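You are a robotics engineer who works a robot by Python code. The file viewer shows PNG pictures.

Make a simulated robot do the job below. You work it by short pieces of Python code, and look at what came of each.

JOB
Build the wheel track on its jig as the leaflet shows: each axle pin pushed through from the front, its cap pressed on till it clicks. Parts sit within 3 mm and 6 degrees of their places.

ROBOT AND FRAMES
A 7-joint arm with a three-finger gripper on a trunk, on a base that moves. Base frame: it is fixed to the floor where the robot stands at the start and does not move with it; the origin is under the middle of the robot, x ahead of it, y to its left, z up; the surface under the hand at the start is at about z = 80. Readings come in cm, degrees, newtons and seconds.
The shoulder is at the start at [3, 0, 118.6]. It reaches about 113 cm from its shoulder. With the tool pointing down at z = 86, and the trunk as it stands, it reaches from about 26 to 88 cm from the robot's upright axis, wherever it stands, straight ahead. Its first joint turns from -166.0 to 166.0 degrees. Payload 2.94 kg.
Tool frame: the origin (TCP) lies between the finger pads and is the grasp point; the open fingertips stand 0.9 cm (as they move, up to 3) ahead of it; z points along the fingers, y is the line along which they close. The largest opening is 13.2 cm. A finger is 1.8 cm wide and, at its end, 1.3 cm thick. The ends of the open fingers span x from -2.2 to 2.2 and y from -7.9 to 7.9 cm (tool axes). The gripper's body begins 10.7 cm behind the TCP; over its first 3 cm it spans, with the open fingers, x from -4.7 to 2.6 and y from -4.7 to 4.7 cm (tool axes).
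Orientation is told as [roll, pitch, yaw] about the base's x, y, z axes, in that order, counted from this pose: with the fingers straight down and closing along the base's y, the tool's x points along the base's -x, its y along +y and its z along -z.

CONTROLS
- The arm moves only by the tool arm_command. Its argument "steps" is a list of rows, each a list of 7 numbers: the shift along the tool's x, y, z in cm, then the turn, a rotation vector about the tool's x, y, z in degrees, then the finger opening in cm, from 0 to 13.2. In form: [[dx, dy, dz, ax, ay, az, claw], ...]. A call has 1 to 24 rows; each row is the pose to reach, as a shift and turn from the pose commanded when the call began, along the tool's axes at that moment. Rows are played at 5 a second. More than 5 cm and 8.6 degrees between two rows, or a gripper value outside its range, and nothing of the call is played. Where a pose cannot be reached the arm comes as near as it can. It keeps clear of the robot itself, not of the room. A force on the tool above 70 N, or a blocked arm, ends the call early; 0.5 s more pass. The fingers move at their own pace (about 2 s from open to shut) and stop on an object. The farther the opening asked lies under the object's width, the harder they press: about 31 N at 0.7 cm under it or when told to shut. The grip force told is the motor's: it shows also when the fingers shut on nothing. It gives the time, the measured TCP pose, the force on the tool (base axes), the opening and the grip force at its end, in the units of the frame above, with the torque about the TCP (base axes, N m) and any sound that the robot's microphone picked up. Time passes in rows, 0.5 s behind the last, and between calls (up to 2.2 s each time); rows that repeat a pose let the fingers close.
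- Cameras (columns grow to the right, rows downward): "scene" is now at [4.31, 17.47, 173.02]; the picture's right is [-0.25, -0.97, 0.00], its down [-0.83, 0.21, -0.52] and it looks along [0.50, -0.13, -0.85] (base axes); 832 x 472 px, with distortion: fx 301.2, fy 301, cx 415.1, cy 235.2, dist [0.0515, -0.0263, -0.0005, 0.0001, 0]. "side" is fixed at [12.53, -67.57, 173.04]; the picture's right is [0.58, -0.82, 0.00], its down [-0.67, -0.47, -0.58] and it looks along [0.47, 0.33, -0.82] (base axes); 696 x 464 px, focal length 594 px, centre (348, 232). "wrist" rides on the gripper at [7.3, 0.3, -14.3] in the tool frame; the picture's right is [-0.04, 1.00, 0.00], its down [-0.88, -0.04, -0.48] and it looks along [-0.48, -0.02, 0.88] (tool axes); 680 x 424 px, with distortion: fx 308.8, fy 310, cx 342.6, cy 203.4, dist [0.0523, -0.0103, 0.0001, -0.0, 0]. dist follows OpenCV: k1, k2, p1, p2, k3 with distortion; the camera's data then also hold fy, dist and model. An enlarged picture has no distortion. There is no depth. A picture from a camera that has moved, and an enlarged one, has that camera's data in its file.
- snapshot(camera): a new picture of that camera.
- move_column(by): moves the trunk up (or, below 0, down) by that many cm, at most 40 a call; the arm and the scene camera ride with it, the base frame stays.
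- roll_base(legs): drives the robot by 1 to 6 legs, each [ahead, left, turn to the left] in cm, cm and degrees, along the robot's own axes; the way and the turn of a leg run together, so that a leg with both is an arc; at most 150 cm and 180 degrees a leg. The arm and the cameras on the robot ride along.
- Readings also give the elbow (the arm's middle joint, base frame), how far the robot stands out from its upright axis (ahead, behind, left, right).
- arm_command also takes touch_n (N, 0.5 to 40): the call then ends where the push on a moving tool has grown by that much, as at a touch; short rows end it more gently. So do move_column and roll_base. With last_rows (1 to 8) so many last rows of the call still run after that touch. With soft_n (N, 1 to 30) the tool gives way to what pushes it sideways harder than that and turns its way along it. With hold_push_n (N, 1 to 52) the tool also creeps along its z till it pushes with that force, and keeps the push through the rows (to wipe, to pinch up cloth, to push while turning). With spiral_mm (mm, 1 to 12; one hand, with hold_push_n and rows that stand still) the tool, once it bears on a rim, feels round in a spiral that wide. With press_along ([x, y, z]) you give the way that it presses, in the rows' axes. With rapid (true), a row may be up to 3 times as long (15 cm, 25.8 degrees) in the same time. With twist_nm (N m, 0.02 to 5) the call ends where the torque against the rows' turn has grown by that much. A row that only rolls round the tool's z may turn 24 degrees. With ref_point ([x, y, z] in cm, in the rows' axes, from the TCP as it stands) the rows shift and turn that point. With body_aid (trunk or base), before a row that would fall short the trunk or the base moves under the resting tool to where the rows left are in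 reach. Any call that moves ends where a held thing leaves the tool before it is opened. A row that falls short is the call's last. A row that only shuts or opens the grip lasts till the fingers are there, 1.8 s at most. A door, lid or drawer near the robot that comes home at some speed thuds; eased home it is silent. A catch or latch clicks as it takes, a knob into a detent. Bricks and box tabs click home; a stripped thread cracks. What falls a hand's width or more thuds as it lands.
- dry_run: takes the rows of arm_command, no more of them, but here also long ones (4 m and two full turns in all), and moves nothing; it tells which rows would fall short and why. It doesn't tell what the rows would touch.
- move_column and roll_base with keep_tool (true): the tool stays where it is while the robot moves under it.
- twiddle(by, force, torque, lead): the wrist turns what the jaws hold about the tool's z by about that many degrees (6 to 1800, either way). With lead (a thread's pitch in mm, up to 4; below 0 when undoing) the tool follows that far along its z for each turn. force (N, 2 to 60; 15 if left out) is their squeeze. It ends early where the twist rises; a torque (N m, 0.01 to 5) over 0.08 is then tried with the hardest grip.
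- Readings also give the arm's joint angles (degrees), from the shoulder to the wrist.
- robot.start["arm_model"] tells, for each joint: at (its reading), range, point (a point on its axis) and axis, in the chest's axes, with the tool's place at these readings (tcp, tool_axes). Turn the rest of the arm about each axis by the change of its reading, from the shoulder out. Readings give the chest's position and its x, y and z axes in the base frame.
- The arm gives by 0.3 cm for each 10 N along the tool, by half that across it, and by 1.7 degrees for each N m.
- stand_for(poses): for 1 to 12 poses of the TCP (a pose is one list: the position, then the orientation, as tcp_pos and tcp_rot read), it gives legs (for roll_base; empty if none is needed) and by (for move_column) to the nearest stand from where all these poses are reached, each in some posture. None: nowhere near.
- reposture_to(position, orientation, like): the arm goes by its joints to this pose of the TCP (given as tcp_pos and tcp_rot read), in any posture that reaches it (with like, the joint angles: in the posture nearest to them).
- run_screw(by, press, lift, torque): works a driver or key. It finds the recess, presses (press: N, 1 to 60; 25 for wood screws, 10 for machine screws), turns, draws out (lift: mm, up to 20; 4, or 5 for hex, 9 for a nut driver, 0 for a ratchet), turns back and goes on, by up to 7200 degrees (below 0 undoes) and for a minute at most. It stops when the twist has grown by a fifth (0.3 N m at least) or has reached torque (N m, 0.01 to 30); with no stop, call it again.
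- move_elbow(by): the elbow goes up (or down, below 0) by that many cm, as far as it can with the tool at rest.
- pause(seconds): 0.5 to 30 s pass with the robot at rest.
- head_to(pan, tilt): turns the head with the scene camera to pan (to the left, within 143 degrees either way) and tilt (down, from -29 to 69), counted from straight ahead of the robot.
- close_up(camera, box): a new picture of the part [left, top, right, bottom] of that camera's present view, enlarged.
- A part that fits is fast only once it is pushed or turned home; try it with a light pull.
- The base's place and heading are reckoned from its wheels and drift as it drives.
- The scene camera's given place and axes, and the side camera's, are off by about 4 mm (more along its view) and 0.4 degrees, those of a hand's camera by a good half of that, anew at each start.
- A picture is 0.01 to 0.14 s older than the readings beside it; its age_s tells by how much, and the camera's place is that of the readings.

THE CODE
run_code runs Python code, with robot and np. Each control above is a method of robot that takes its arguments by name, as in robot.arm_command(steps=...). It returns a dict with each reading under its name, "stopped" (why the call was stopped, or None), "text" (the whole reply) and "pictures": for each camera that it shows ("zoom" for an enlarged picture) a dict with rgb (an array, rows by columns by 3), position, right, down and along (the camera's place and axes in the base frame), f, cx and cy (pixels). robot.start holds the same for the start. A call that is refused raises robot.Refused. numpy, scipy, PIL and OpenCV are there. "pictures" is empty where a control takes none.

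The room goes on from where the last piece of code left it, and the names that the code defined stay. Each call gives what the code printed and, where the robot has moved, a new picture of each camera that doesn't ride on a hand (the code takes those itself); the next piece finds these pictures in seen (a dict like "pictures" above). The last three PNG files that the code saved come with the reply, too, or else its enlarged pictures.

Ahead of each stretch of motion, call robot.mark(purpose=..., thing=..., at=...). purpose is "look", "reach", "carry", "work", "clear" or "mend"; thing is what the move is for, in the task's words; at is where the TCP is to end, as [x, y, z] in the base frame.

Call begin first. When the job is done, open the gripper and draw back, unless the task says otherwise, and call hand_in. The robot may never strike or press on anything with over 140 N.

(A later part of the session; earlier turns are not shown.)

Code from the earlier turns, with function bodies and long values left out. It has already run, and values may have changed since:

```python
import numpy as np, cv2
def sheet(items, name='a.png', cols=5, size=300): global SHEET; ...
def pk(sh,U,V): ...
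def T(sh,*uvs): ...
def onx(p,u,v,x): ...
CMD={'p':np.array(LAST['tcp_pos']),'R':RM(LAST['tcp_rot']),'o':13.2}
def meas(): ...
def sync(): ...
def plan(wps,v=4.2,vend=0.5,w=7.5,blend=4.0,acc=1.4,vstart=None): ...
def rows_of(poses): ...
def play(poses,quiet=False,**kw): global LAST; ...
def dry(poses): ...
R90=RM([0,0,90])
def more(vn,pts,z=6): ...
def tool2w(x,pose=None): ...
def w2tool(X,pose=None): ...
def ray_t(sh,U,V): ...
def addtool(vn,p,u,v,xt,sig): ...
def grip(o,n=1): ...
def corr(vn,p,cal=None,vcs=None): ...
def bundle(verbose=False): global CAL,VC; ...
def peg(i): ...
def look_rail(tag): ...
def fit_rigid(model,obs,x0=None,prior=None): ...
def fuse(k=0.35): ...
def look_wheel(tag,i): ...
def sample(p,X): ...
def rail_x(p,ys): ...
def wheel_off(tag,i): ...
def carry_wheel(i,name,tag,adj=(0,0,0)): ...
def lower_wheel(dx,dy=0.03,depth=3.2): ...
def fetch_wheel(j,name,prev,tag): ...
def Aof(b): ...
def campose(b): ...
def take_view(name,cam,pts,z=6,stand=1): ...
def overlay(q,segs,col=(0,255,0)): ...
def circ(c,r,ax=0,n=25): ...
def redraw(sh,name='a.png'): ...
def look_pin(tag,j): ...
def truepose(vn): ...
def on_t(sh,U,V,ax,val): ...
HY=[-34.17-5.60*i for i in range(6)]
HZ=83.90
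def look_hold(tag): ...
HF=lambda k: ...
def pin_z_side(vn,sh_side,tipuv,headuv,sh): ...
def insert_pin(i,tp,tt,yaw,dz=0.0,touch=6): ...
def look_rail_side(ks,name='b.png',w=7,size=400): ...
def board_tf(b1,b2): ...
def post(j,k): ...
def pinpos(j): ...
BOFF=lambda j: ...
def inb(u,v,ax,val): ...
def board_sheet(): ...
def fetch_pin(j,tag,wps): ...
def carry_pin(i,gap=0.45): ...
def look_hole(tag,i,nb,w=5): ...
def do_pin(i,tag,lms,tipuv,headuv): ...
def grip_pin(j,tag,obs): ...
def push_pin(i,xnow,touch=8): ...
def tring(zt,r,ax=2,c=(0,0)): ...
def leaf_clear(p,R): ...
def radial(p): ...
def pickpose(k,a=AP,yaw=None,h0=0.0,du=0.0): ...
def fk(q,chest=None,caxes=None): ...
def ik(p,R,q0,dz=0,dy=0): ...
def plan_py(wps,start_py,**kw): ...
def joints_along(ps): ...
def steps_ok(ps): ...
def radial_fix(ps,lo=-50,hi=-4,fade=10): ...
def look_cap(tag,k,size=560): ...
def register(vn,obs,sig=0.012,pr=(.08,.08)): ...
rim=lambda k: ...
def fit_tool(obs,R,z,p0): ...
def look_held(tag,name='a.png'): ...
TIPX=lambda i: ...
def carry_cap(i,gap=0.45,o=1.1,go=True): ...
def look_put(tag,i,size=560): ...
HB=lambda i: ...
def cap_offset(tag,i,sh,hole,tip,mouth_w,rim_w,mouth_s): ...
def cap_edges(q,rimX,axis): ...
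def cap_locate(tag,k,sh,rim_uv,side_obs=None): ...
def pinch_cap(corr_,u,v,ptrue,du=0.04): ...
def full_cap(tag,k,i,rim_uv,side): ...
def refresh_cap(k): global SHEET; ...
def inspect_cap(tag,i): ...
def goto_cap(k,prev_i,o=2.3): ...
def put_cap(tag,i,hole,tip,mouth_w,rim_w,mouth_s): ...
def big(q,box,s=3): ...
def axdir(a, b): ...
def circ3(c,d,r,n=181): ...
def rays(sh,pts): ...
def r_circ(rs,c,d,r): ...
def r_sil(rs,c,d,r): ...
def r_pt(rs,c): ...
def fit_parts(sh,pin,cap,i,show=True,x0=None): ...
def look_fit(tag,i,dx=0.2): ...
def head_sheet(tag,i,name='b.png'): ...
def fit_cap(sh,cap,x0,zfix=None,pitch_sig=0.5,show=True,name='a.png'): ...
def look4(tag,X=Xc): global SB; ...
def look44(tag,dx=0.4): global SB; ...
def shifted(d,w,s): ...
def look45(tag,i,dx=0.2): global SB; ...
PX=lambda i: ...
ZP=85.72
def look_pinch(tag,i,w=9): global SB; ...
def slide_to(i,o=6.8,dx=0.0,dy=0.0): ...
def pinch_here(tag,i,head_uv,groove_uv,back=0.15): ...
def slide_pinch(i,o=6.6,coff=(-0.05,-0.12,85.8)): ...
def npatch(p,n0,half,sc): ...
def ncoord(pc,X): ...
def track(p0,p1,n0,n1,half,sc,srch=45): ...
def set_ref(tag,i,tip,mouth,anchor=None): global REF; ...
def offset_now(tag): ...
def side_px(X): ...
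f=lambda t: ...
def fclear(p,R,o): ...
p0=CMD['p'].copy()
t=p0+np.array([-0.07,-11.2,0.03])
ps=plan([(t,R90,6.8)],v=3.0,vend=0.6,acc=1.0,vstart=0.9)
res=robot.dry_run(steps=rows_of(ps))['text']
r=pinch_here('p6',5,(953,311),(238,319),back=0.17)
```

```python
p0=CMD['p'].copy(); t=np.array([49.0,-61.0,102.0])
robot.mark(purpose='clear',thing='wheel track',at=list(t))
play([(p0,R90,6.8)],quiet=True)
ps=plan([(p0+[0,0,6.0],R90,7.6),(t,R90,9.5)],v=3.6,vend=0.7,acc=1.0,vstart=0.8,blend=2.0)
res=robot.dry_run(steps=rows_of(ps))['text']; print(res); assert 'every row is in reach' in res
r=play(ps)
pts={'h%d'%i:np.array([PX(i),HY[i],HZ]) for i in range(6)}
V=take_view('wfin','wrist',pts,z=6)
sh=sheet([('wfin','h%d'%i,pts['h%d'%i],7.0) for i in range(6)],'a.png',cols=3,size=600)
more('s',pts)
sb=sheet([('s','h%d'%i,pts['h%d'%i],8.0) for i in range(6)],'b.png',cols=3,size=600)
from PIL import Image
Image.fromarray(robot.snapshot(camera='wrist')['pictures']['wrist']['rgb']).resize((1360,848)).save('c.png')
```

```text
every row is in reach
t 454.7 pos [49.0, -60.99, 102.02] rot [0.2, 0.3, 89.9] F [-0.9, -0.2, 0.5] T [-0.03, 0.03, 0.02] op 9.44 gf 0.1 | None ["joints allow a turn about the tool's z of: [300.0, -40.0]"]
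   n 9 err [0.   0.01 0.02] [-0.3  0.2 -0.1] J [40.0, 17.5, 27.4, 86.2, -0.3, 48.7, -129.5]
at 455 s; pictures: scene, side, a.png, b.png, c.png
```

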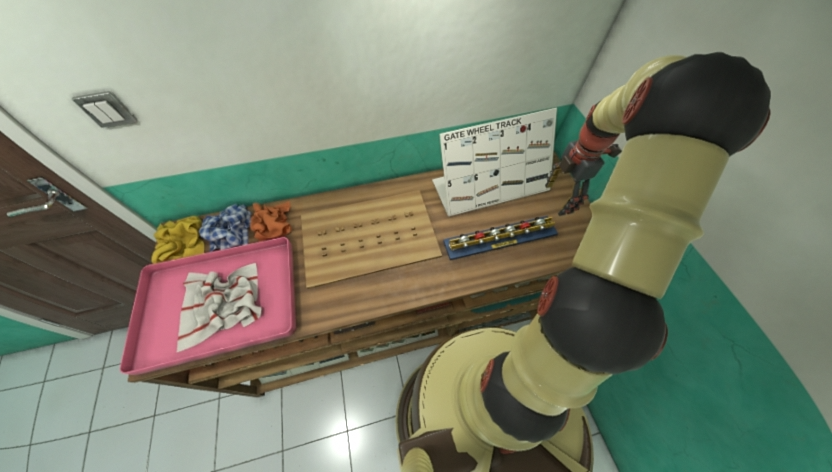

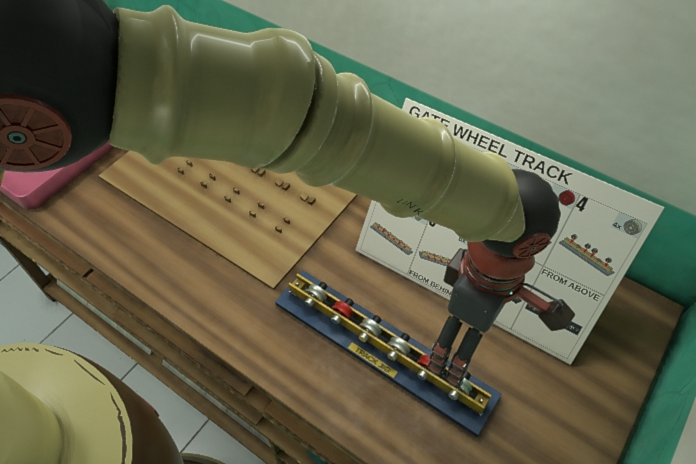

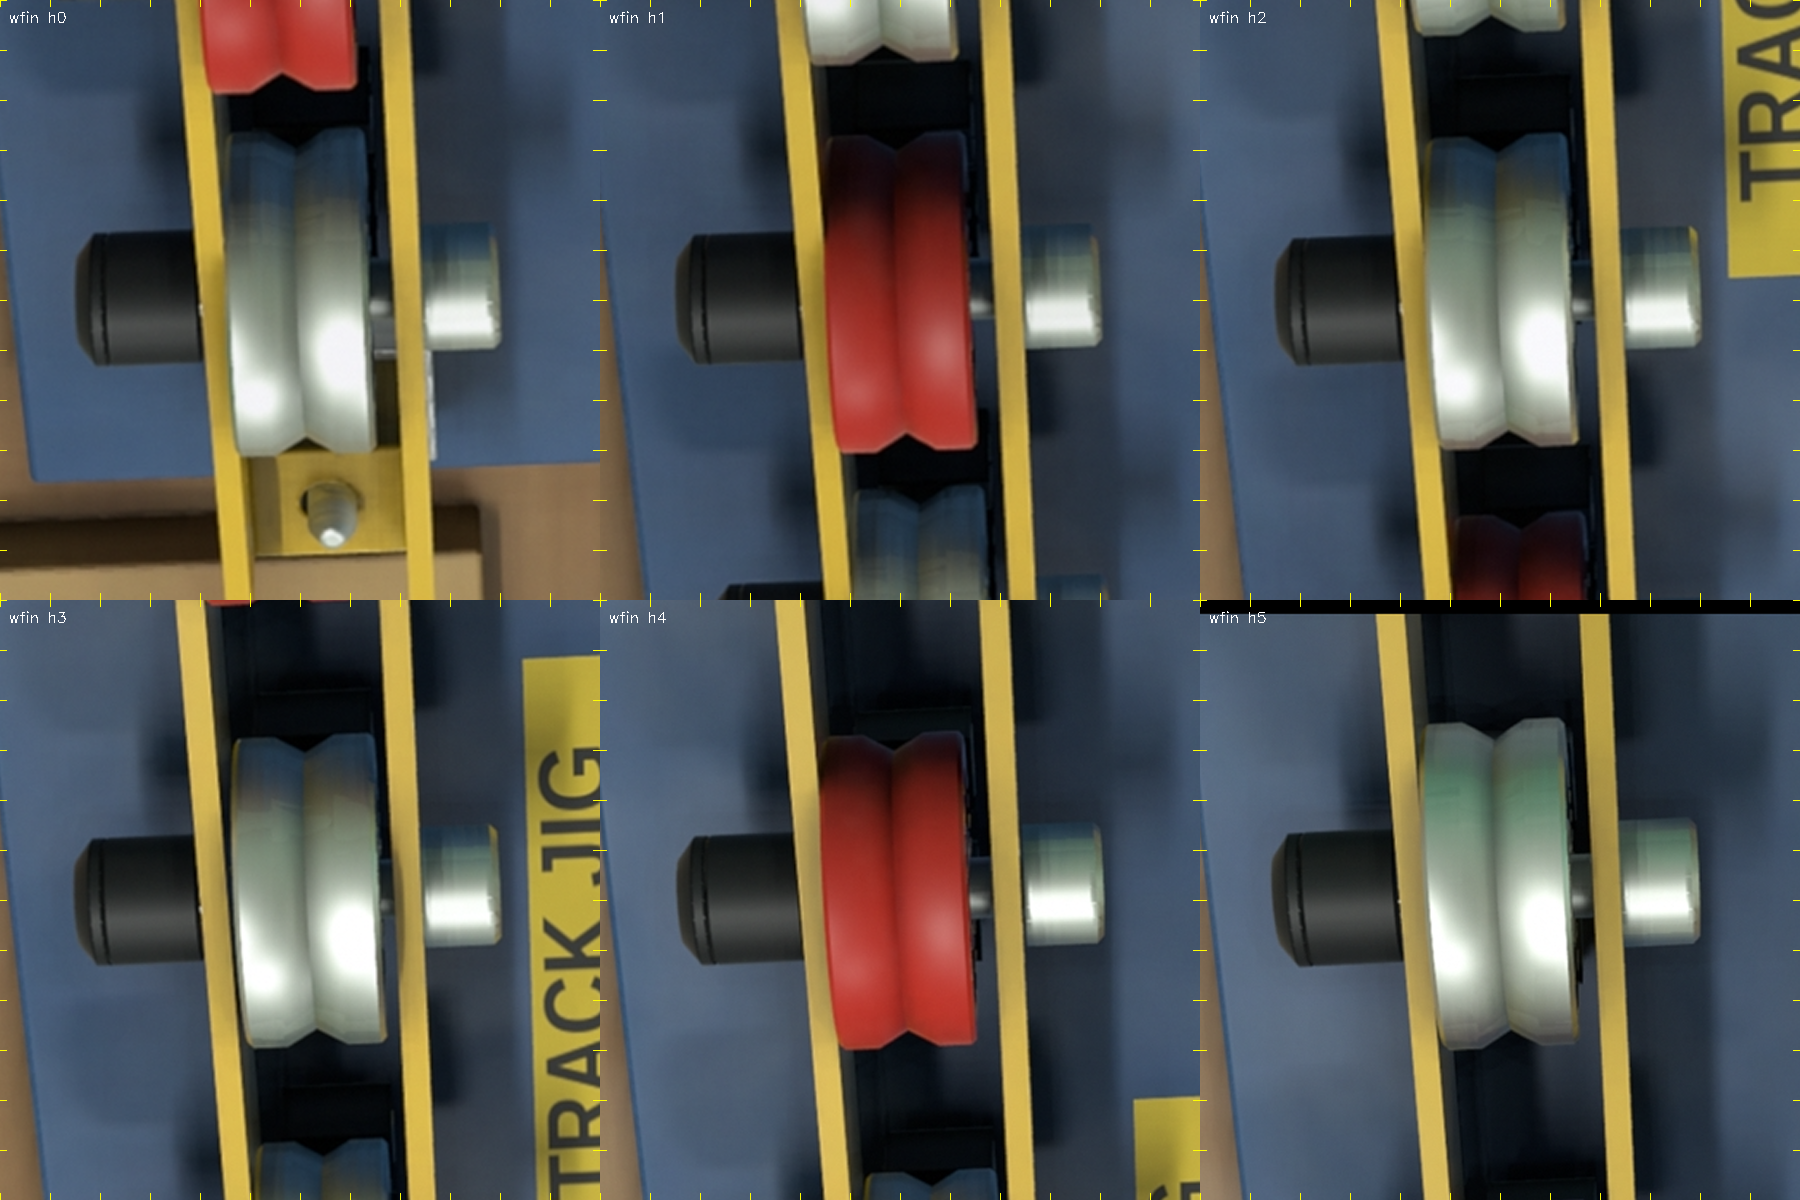

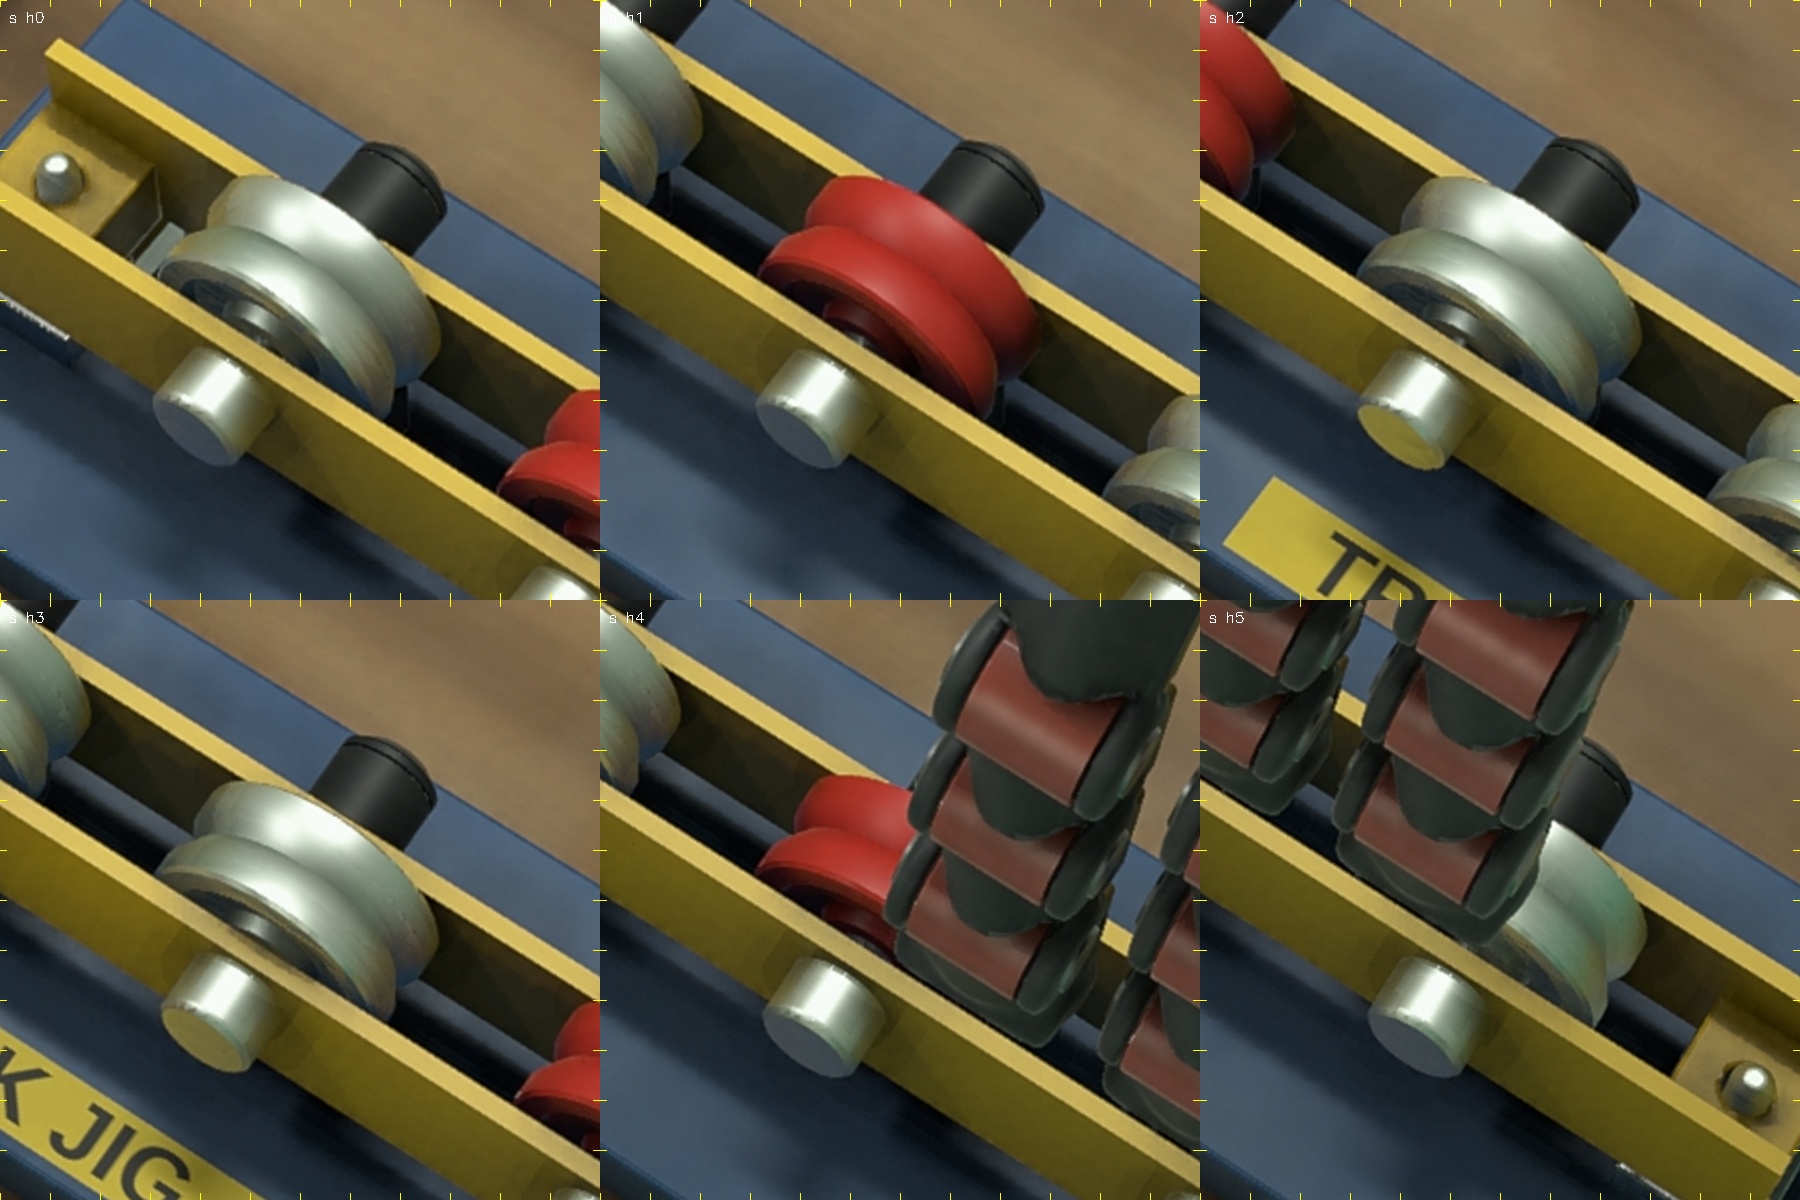

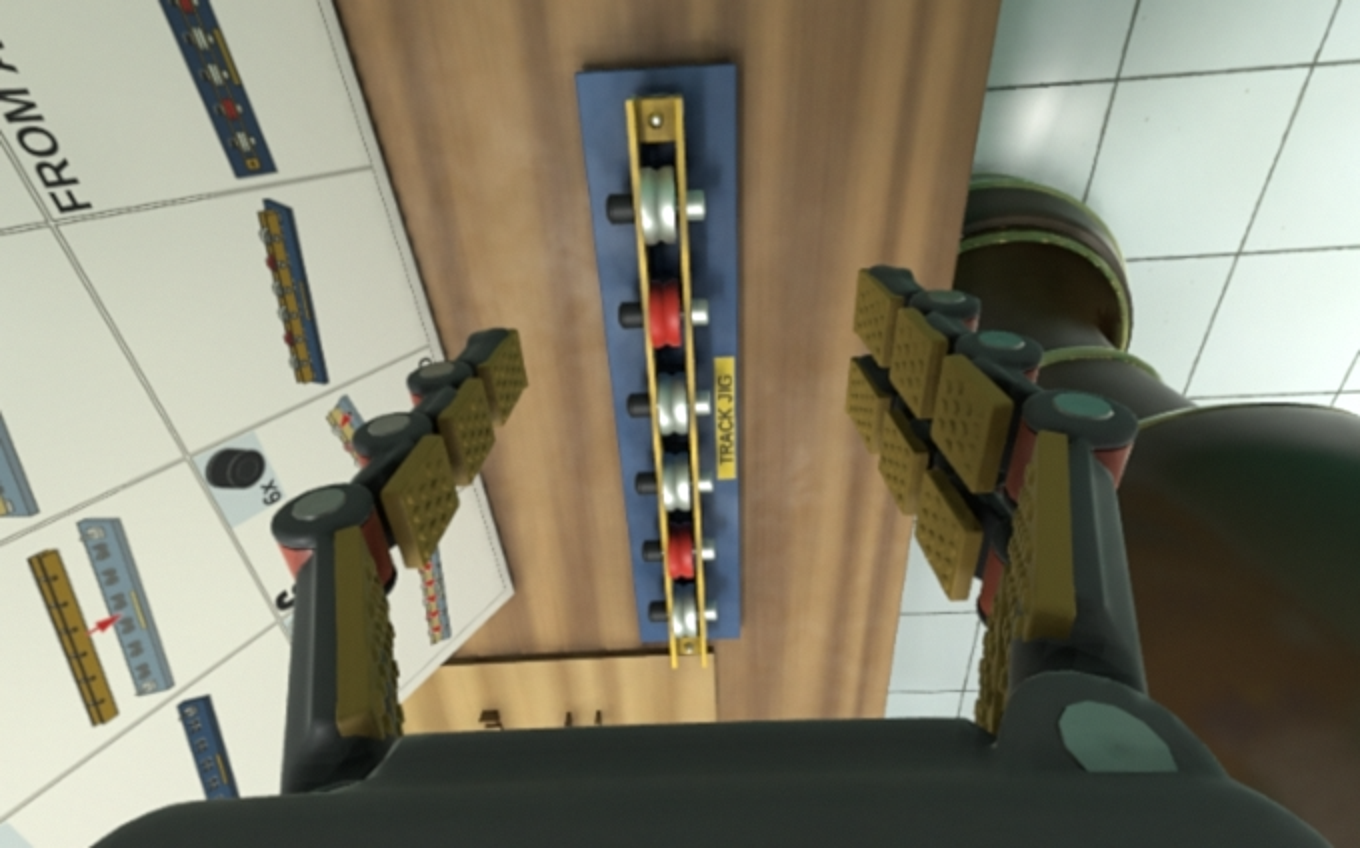

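```python
a=robot.start['pictures']['side']['rgb']; b=robot.snapshot(camera='side')['pictures']['side']['rgb']
Image.fromarray(np.hstack([a,b])).resize((1856,619)).save('a.png')
z=robot.close_up(camera='scene',box=[425,95,585,275])['pictures']['zoom']['rgb']; Image.fromarray(z).resize((z.shape[1]*2,z.shape[0]*2),Image.BICUBIC).save('b.png')
z=robot.close_up(camera='wrist',box=[30,0,230,200])['pictures']['zoom']['rgb']; Image.fromarray(np.ascontiguousarray(np.rot90(z,-1))).save('c.png')
```

```text
at 455 s; pictures: a.png, b.png, c.png
```

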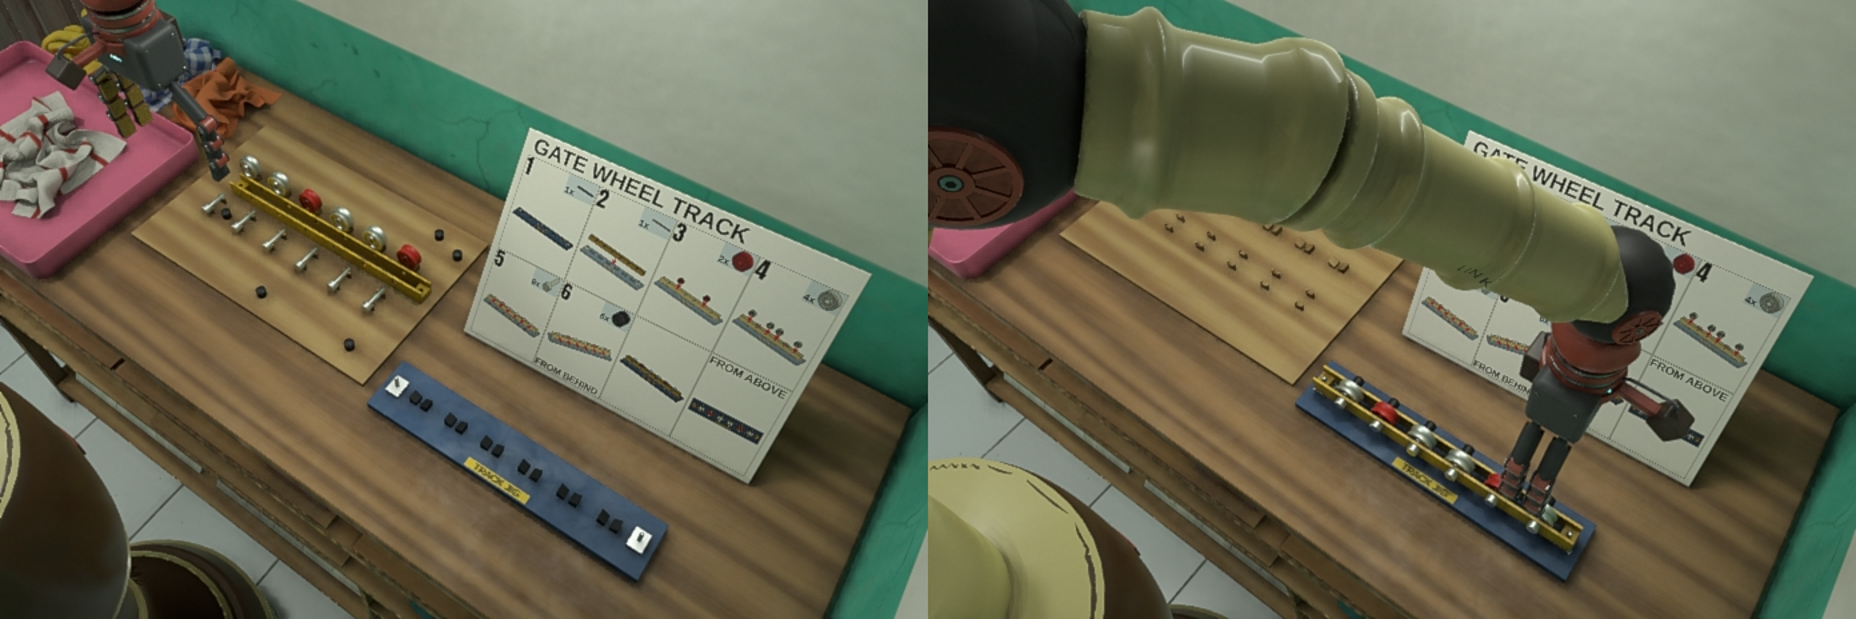

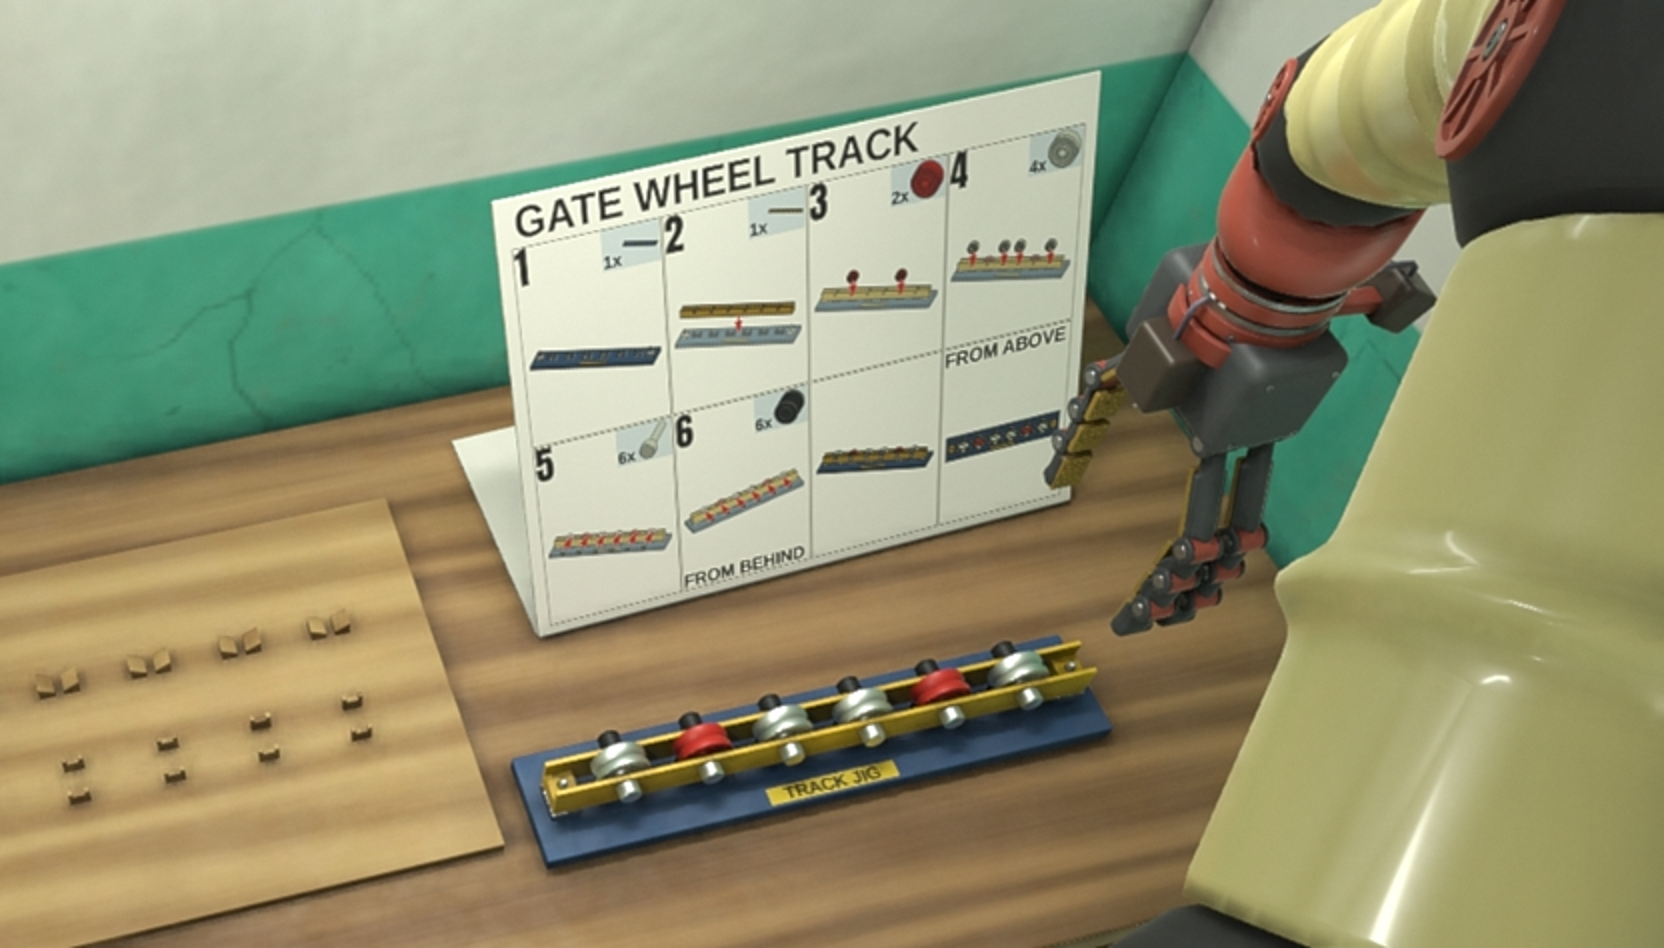

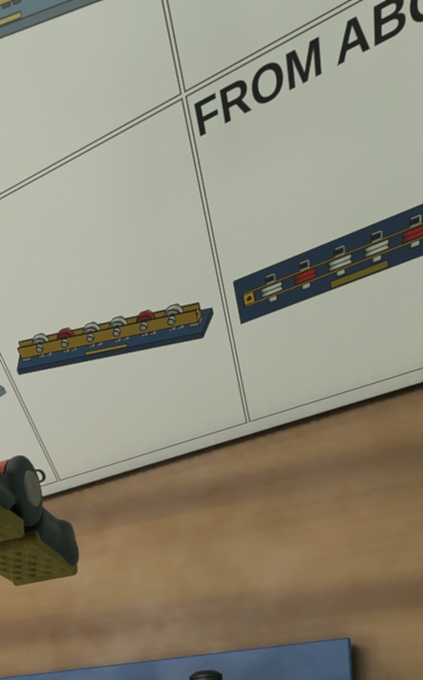

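Request:
hand_in()

```text
Handed in.
```

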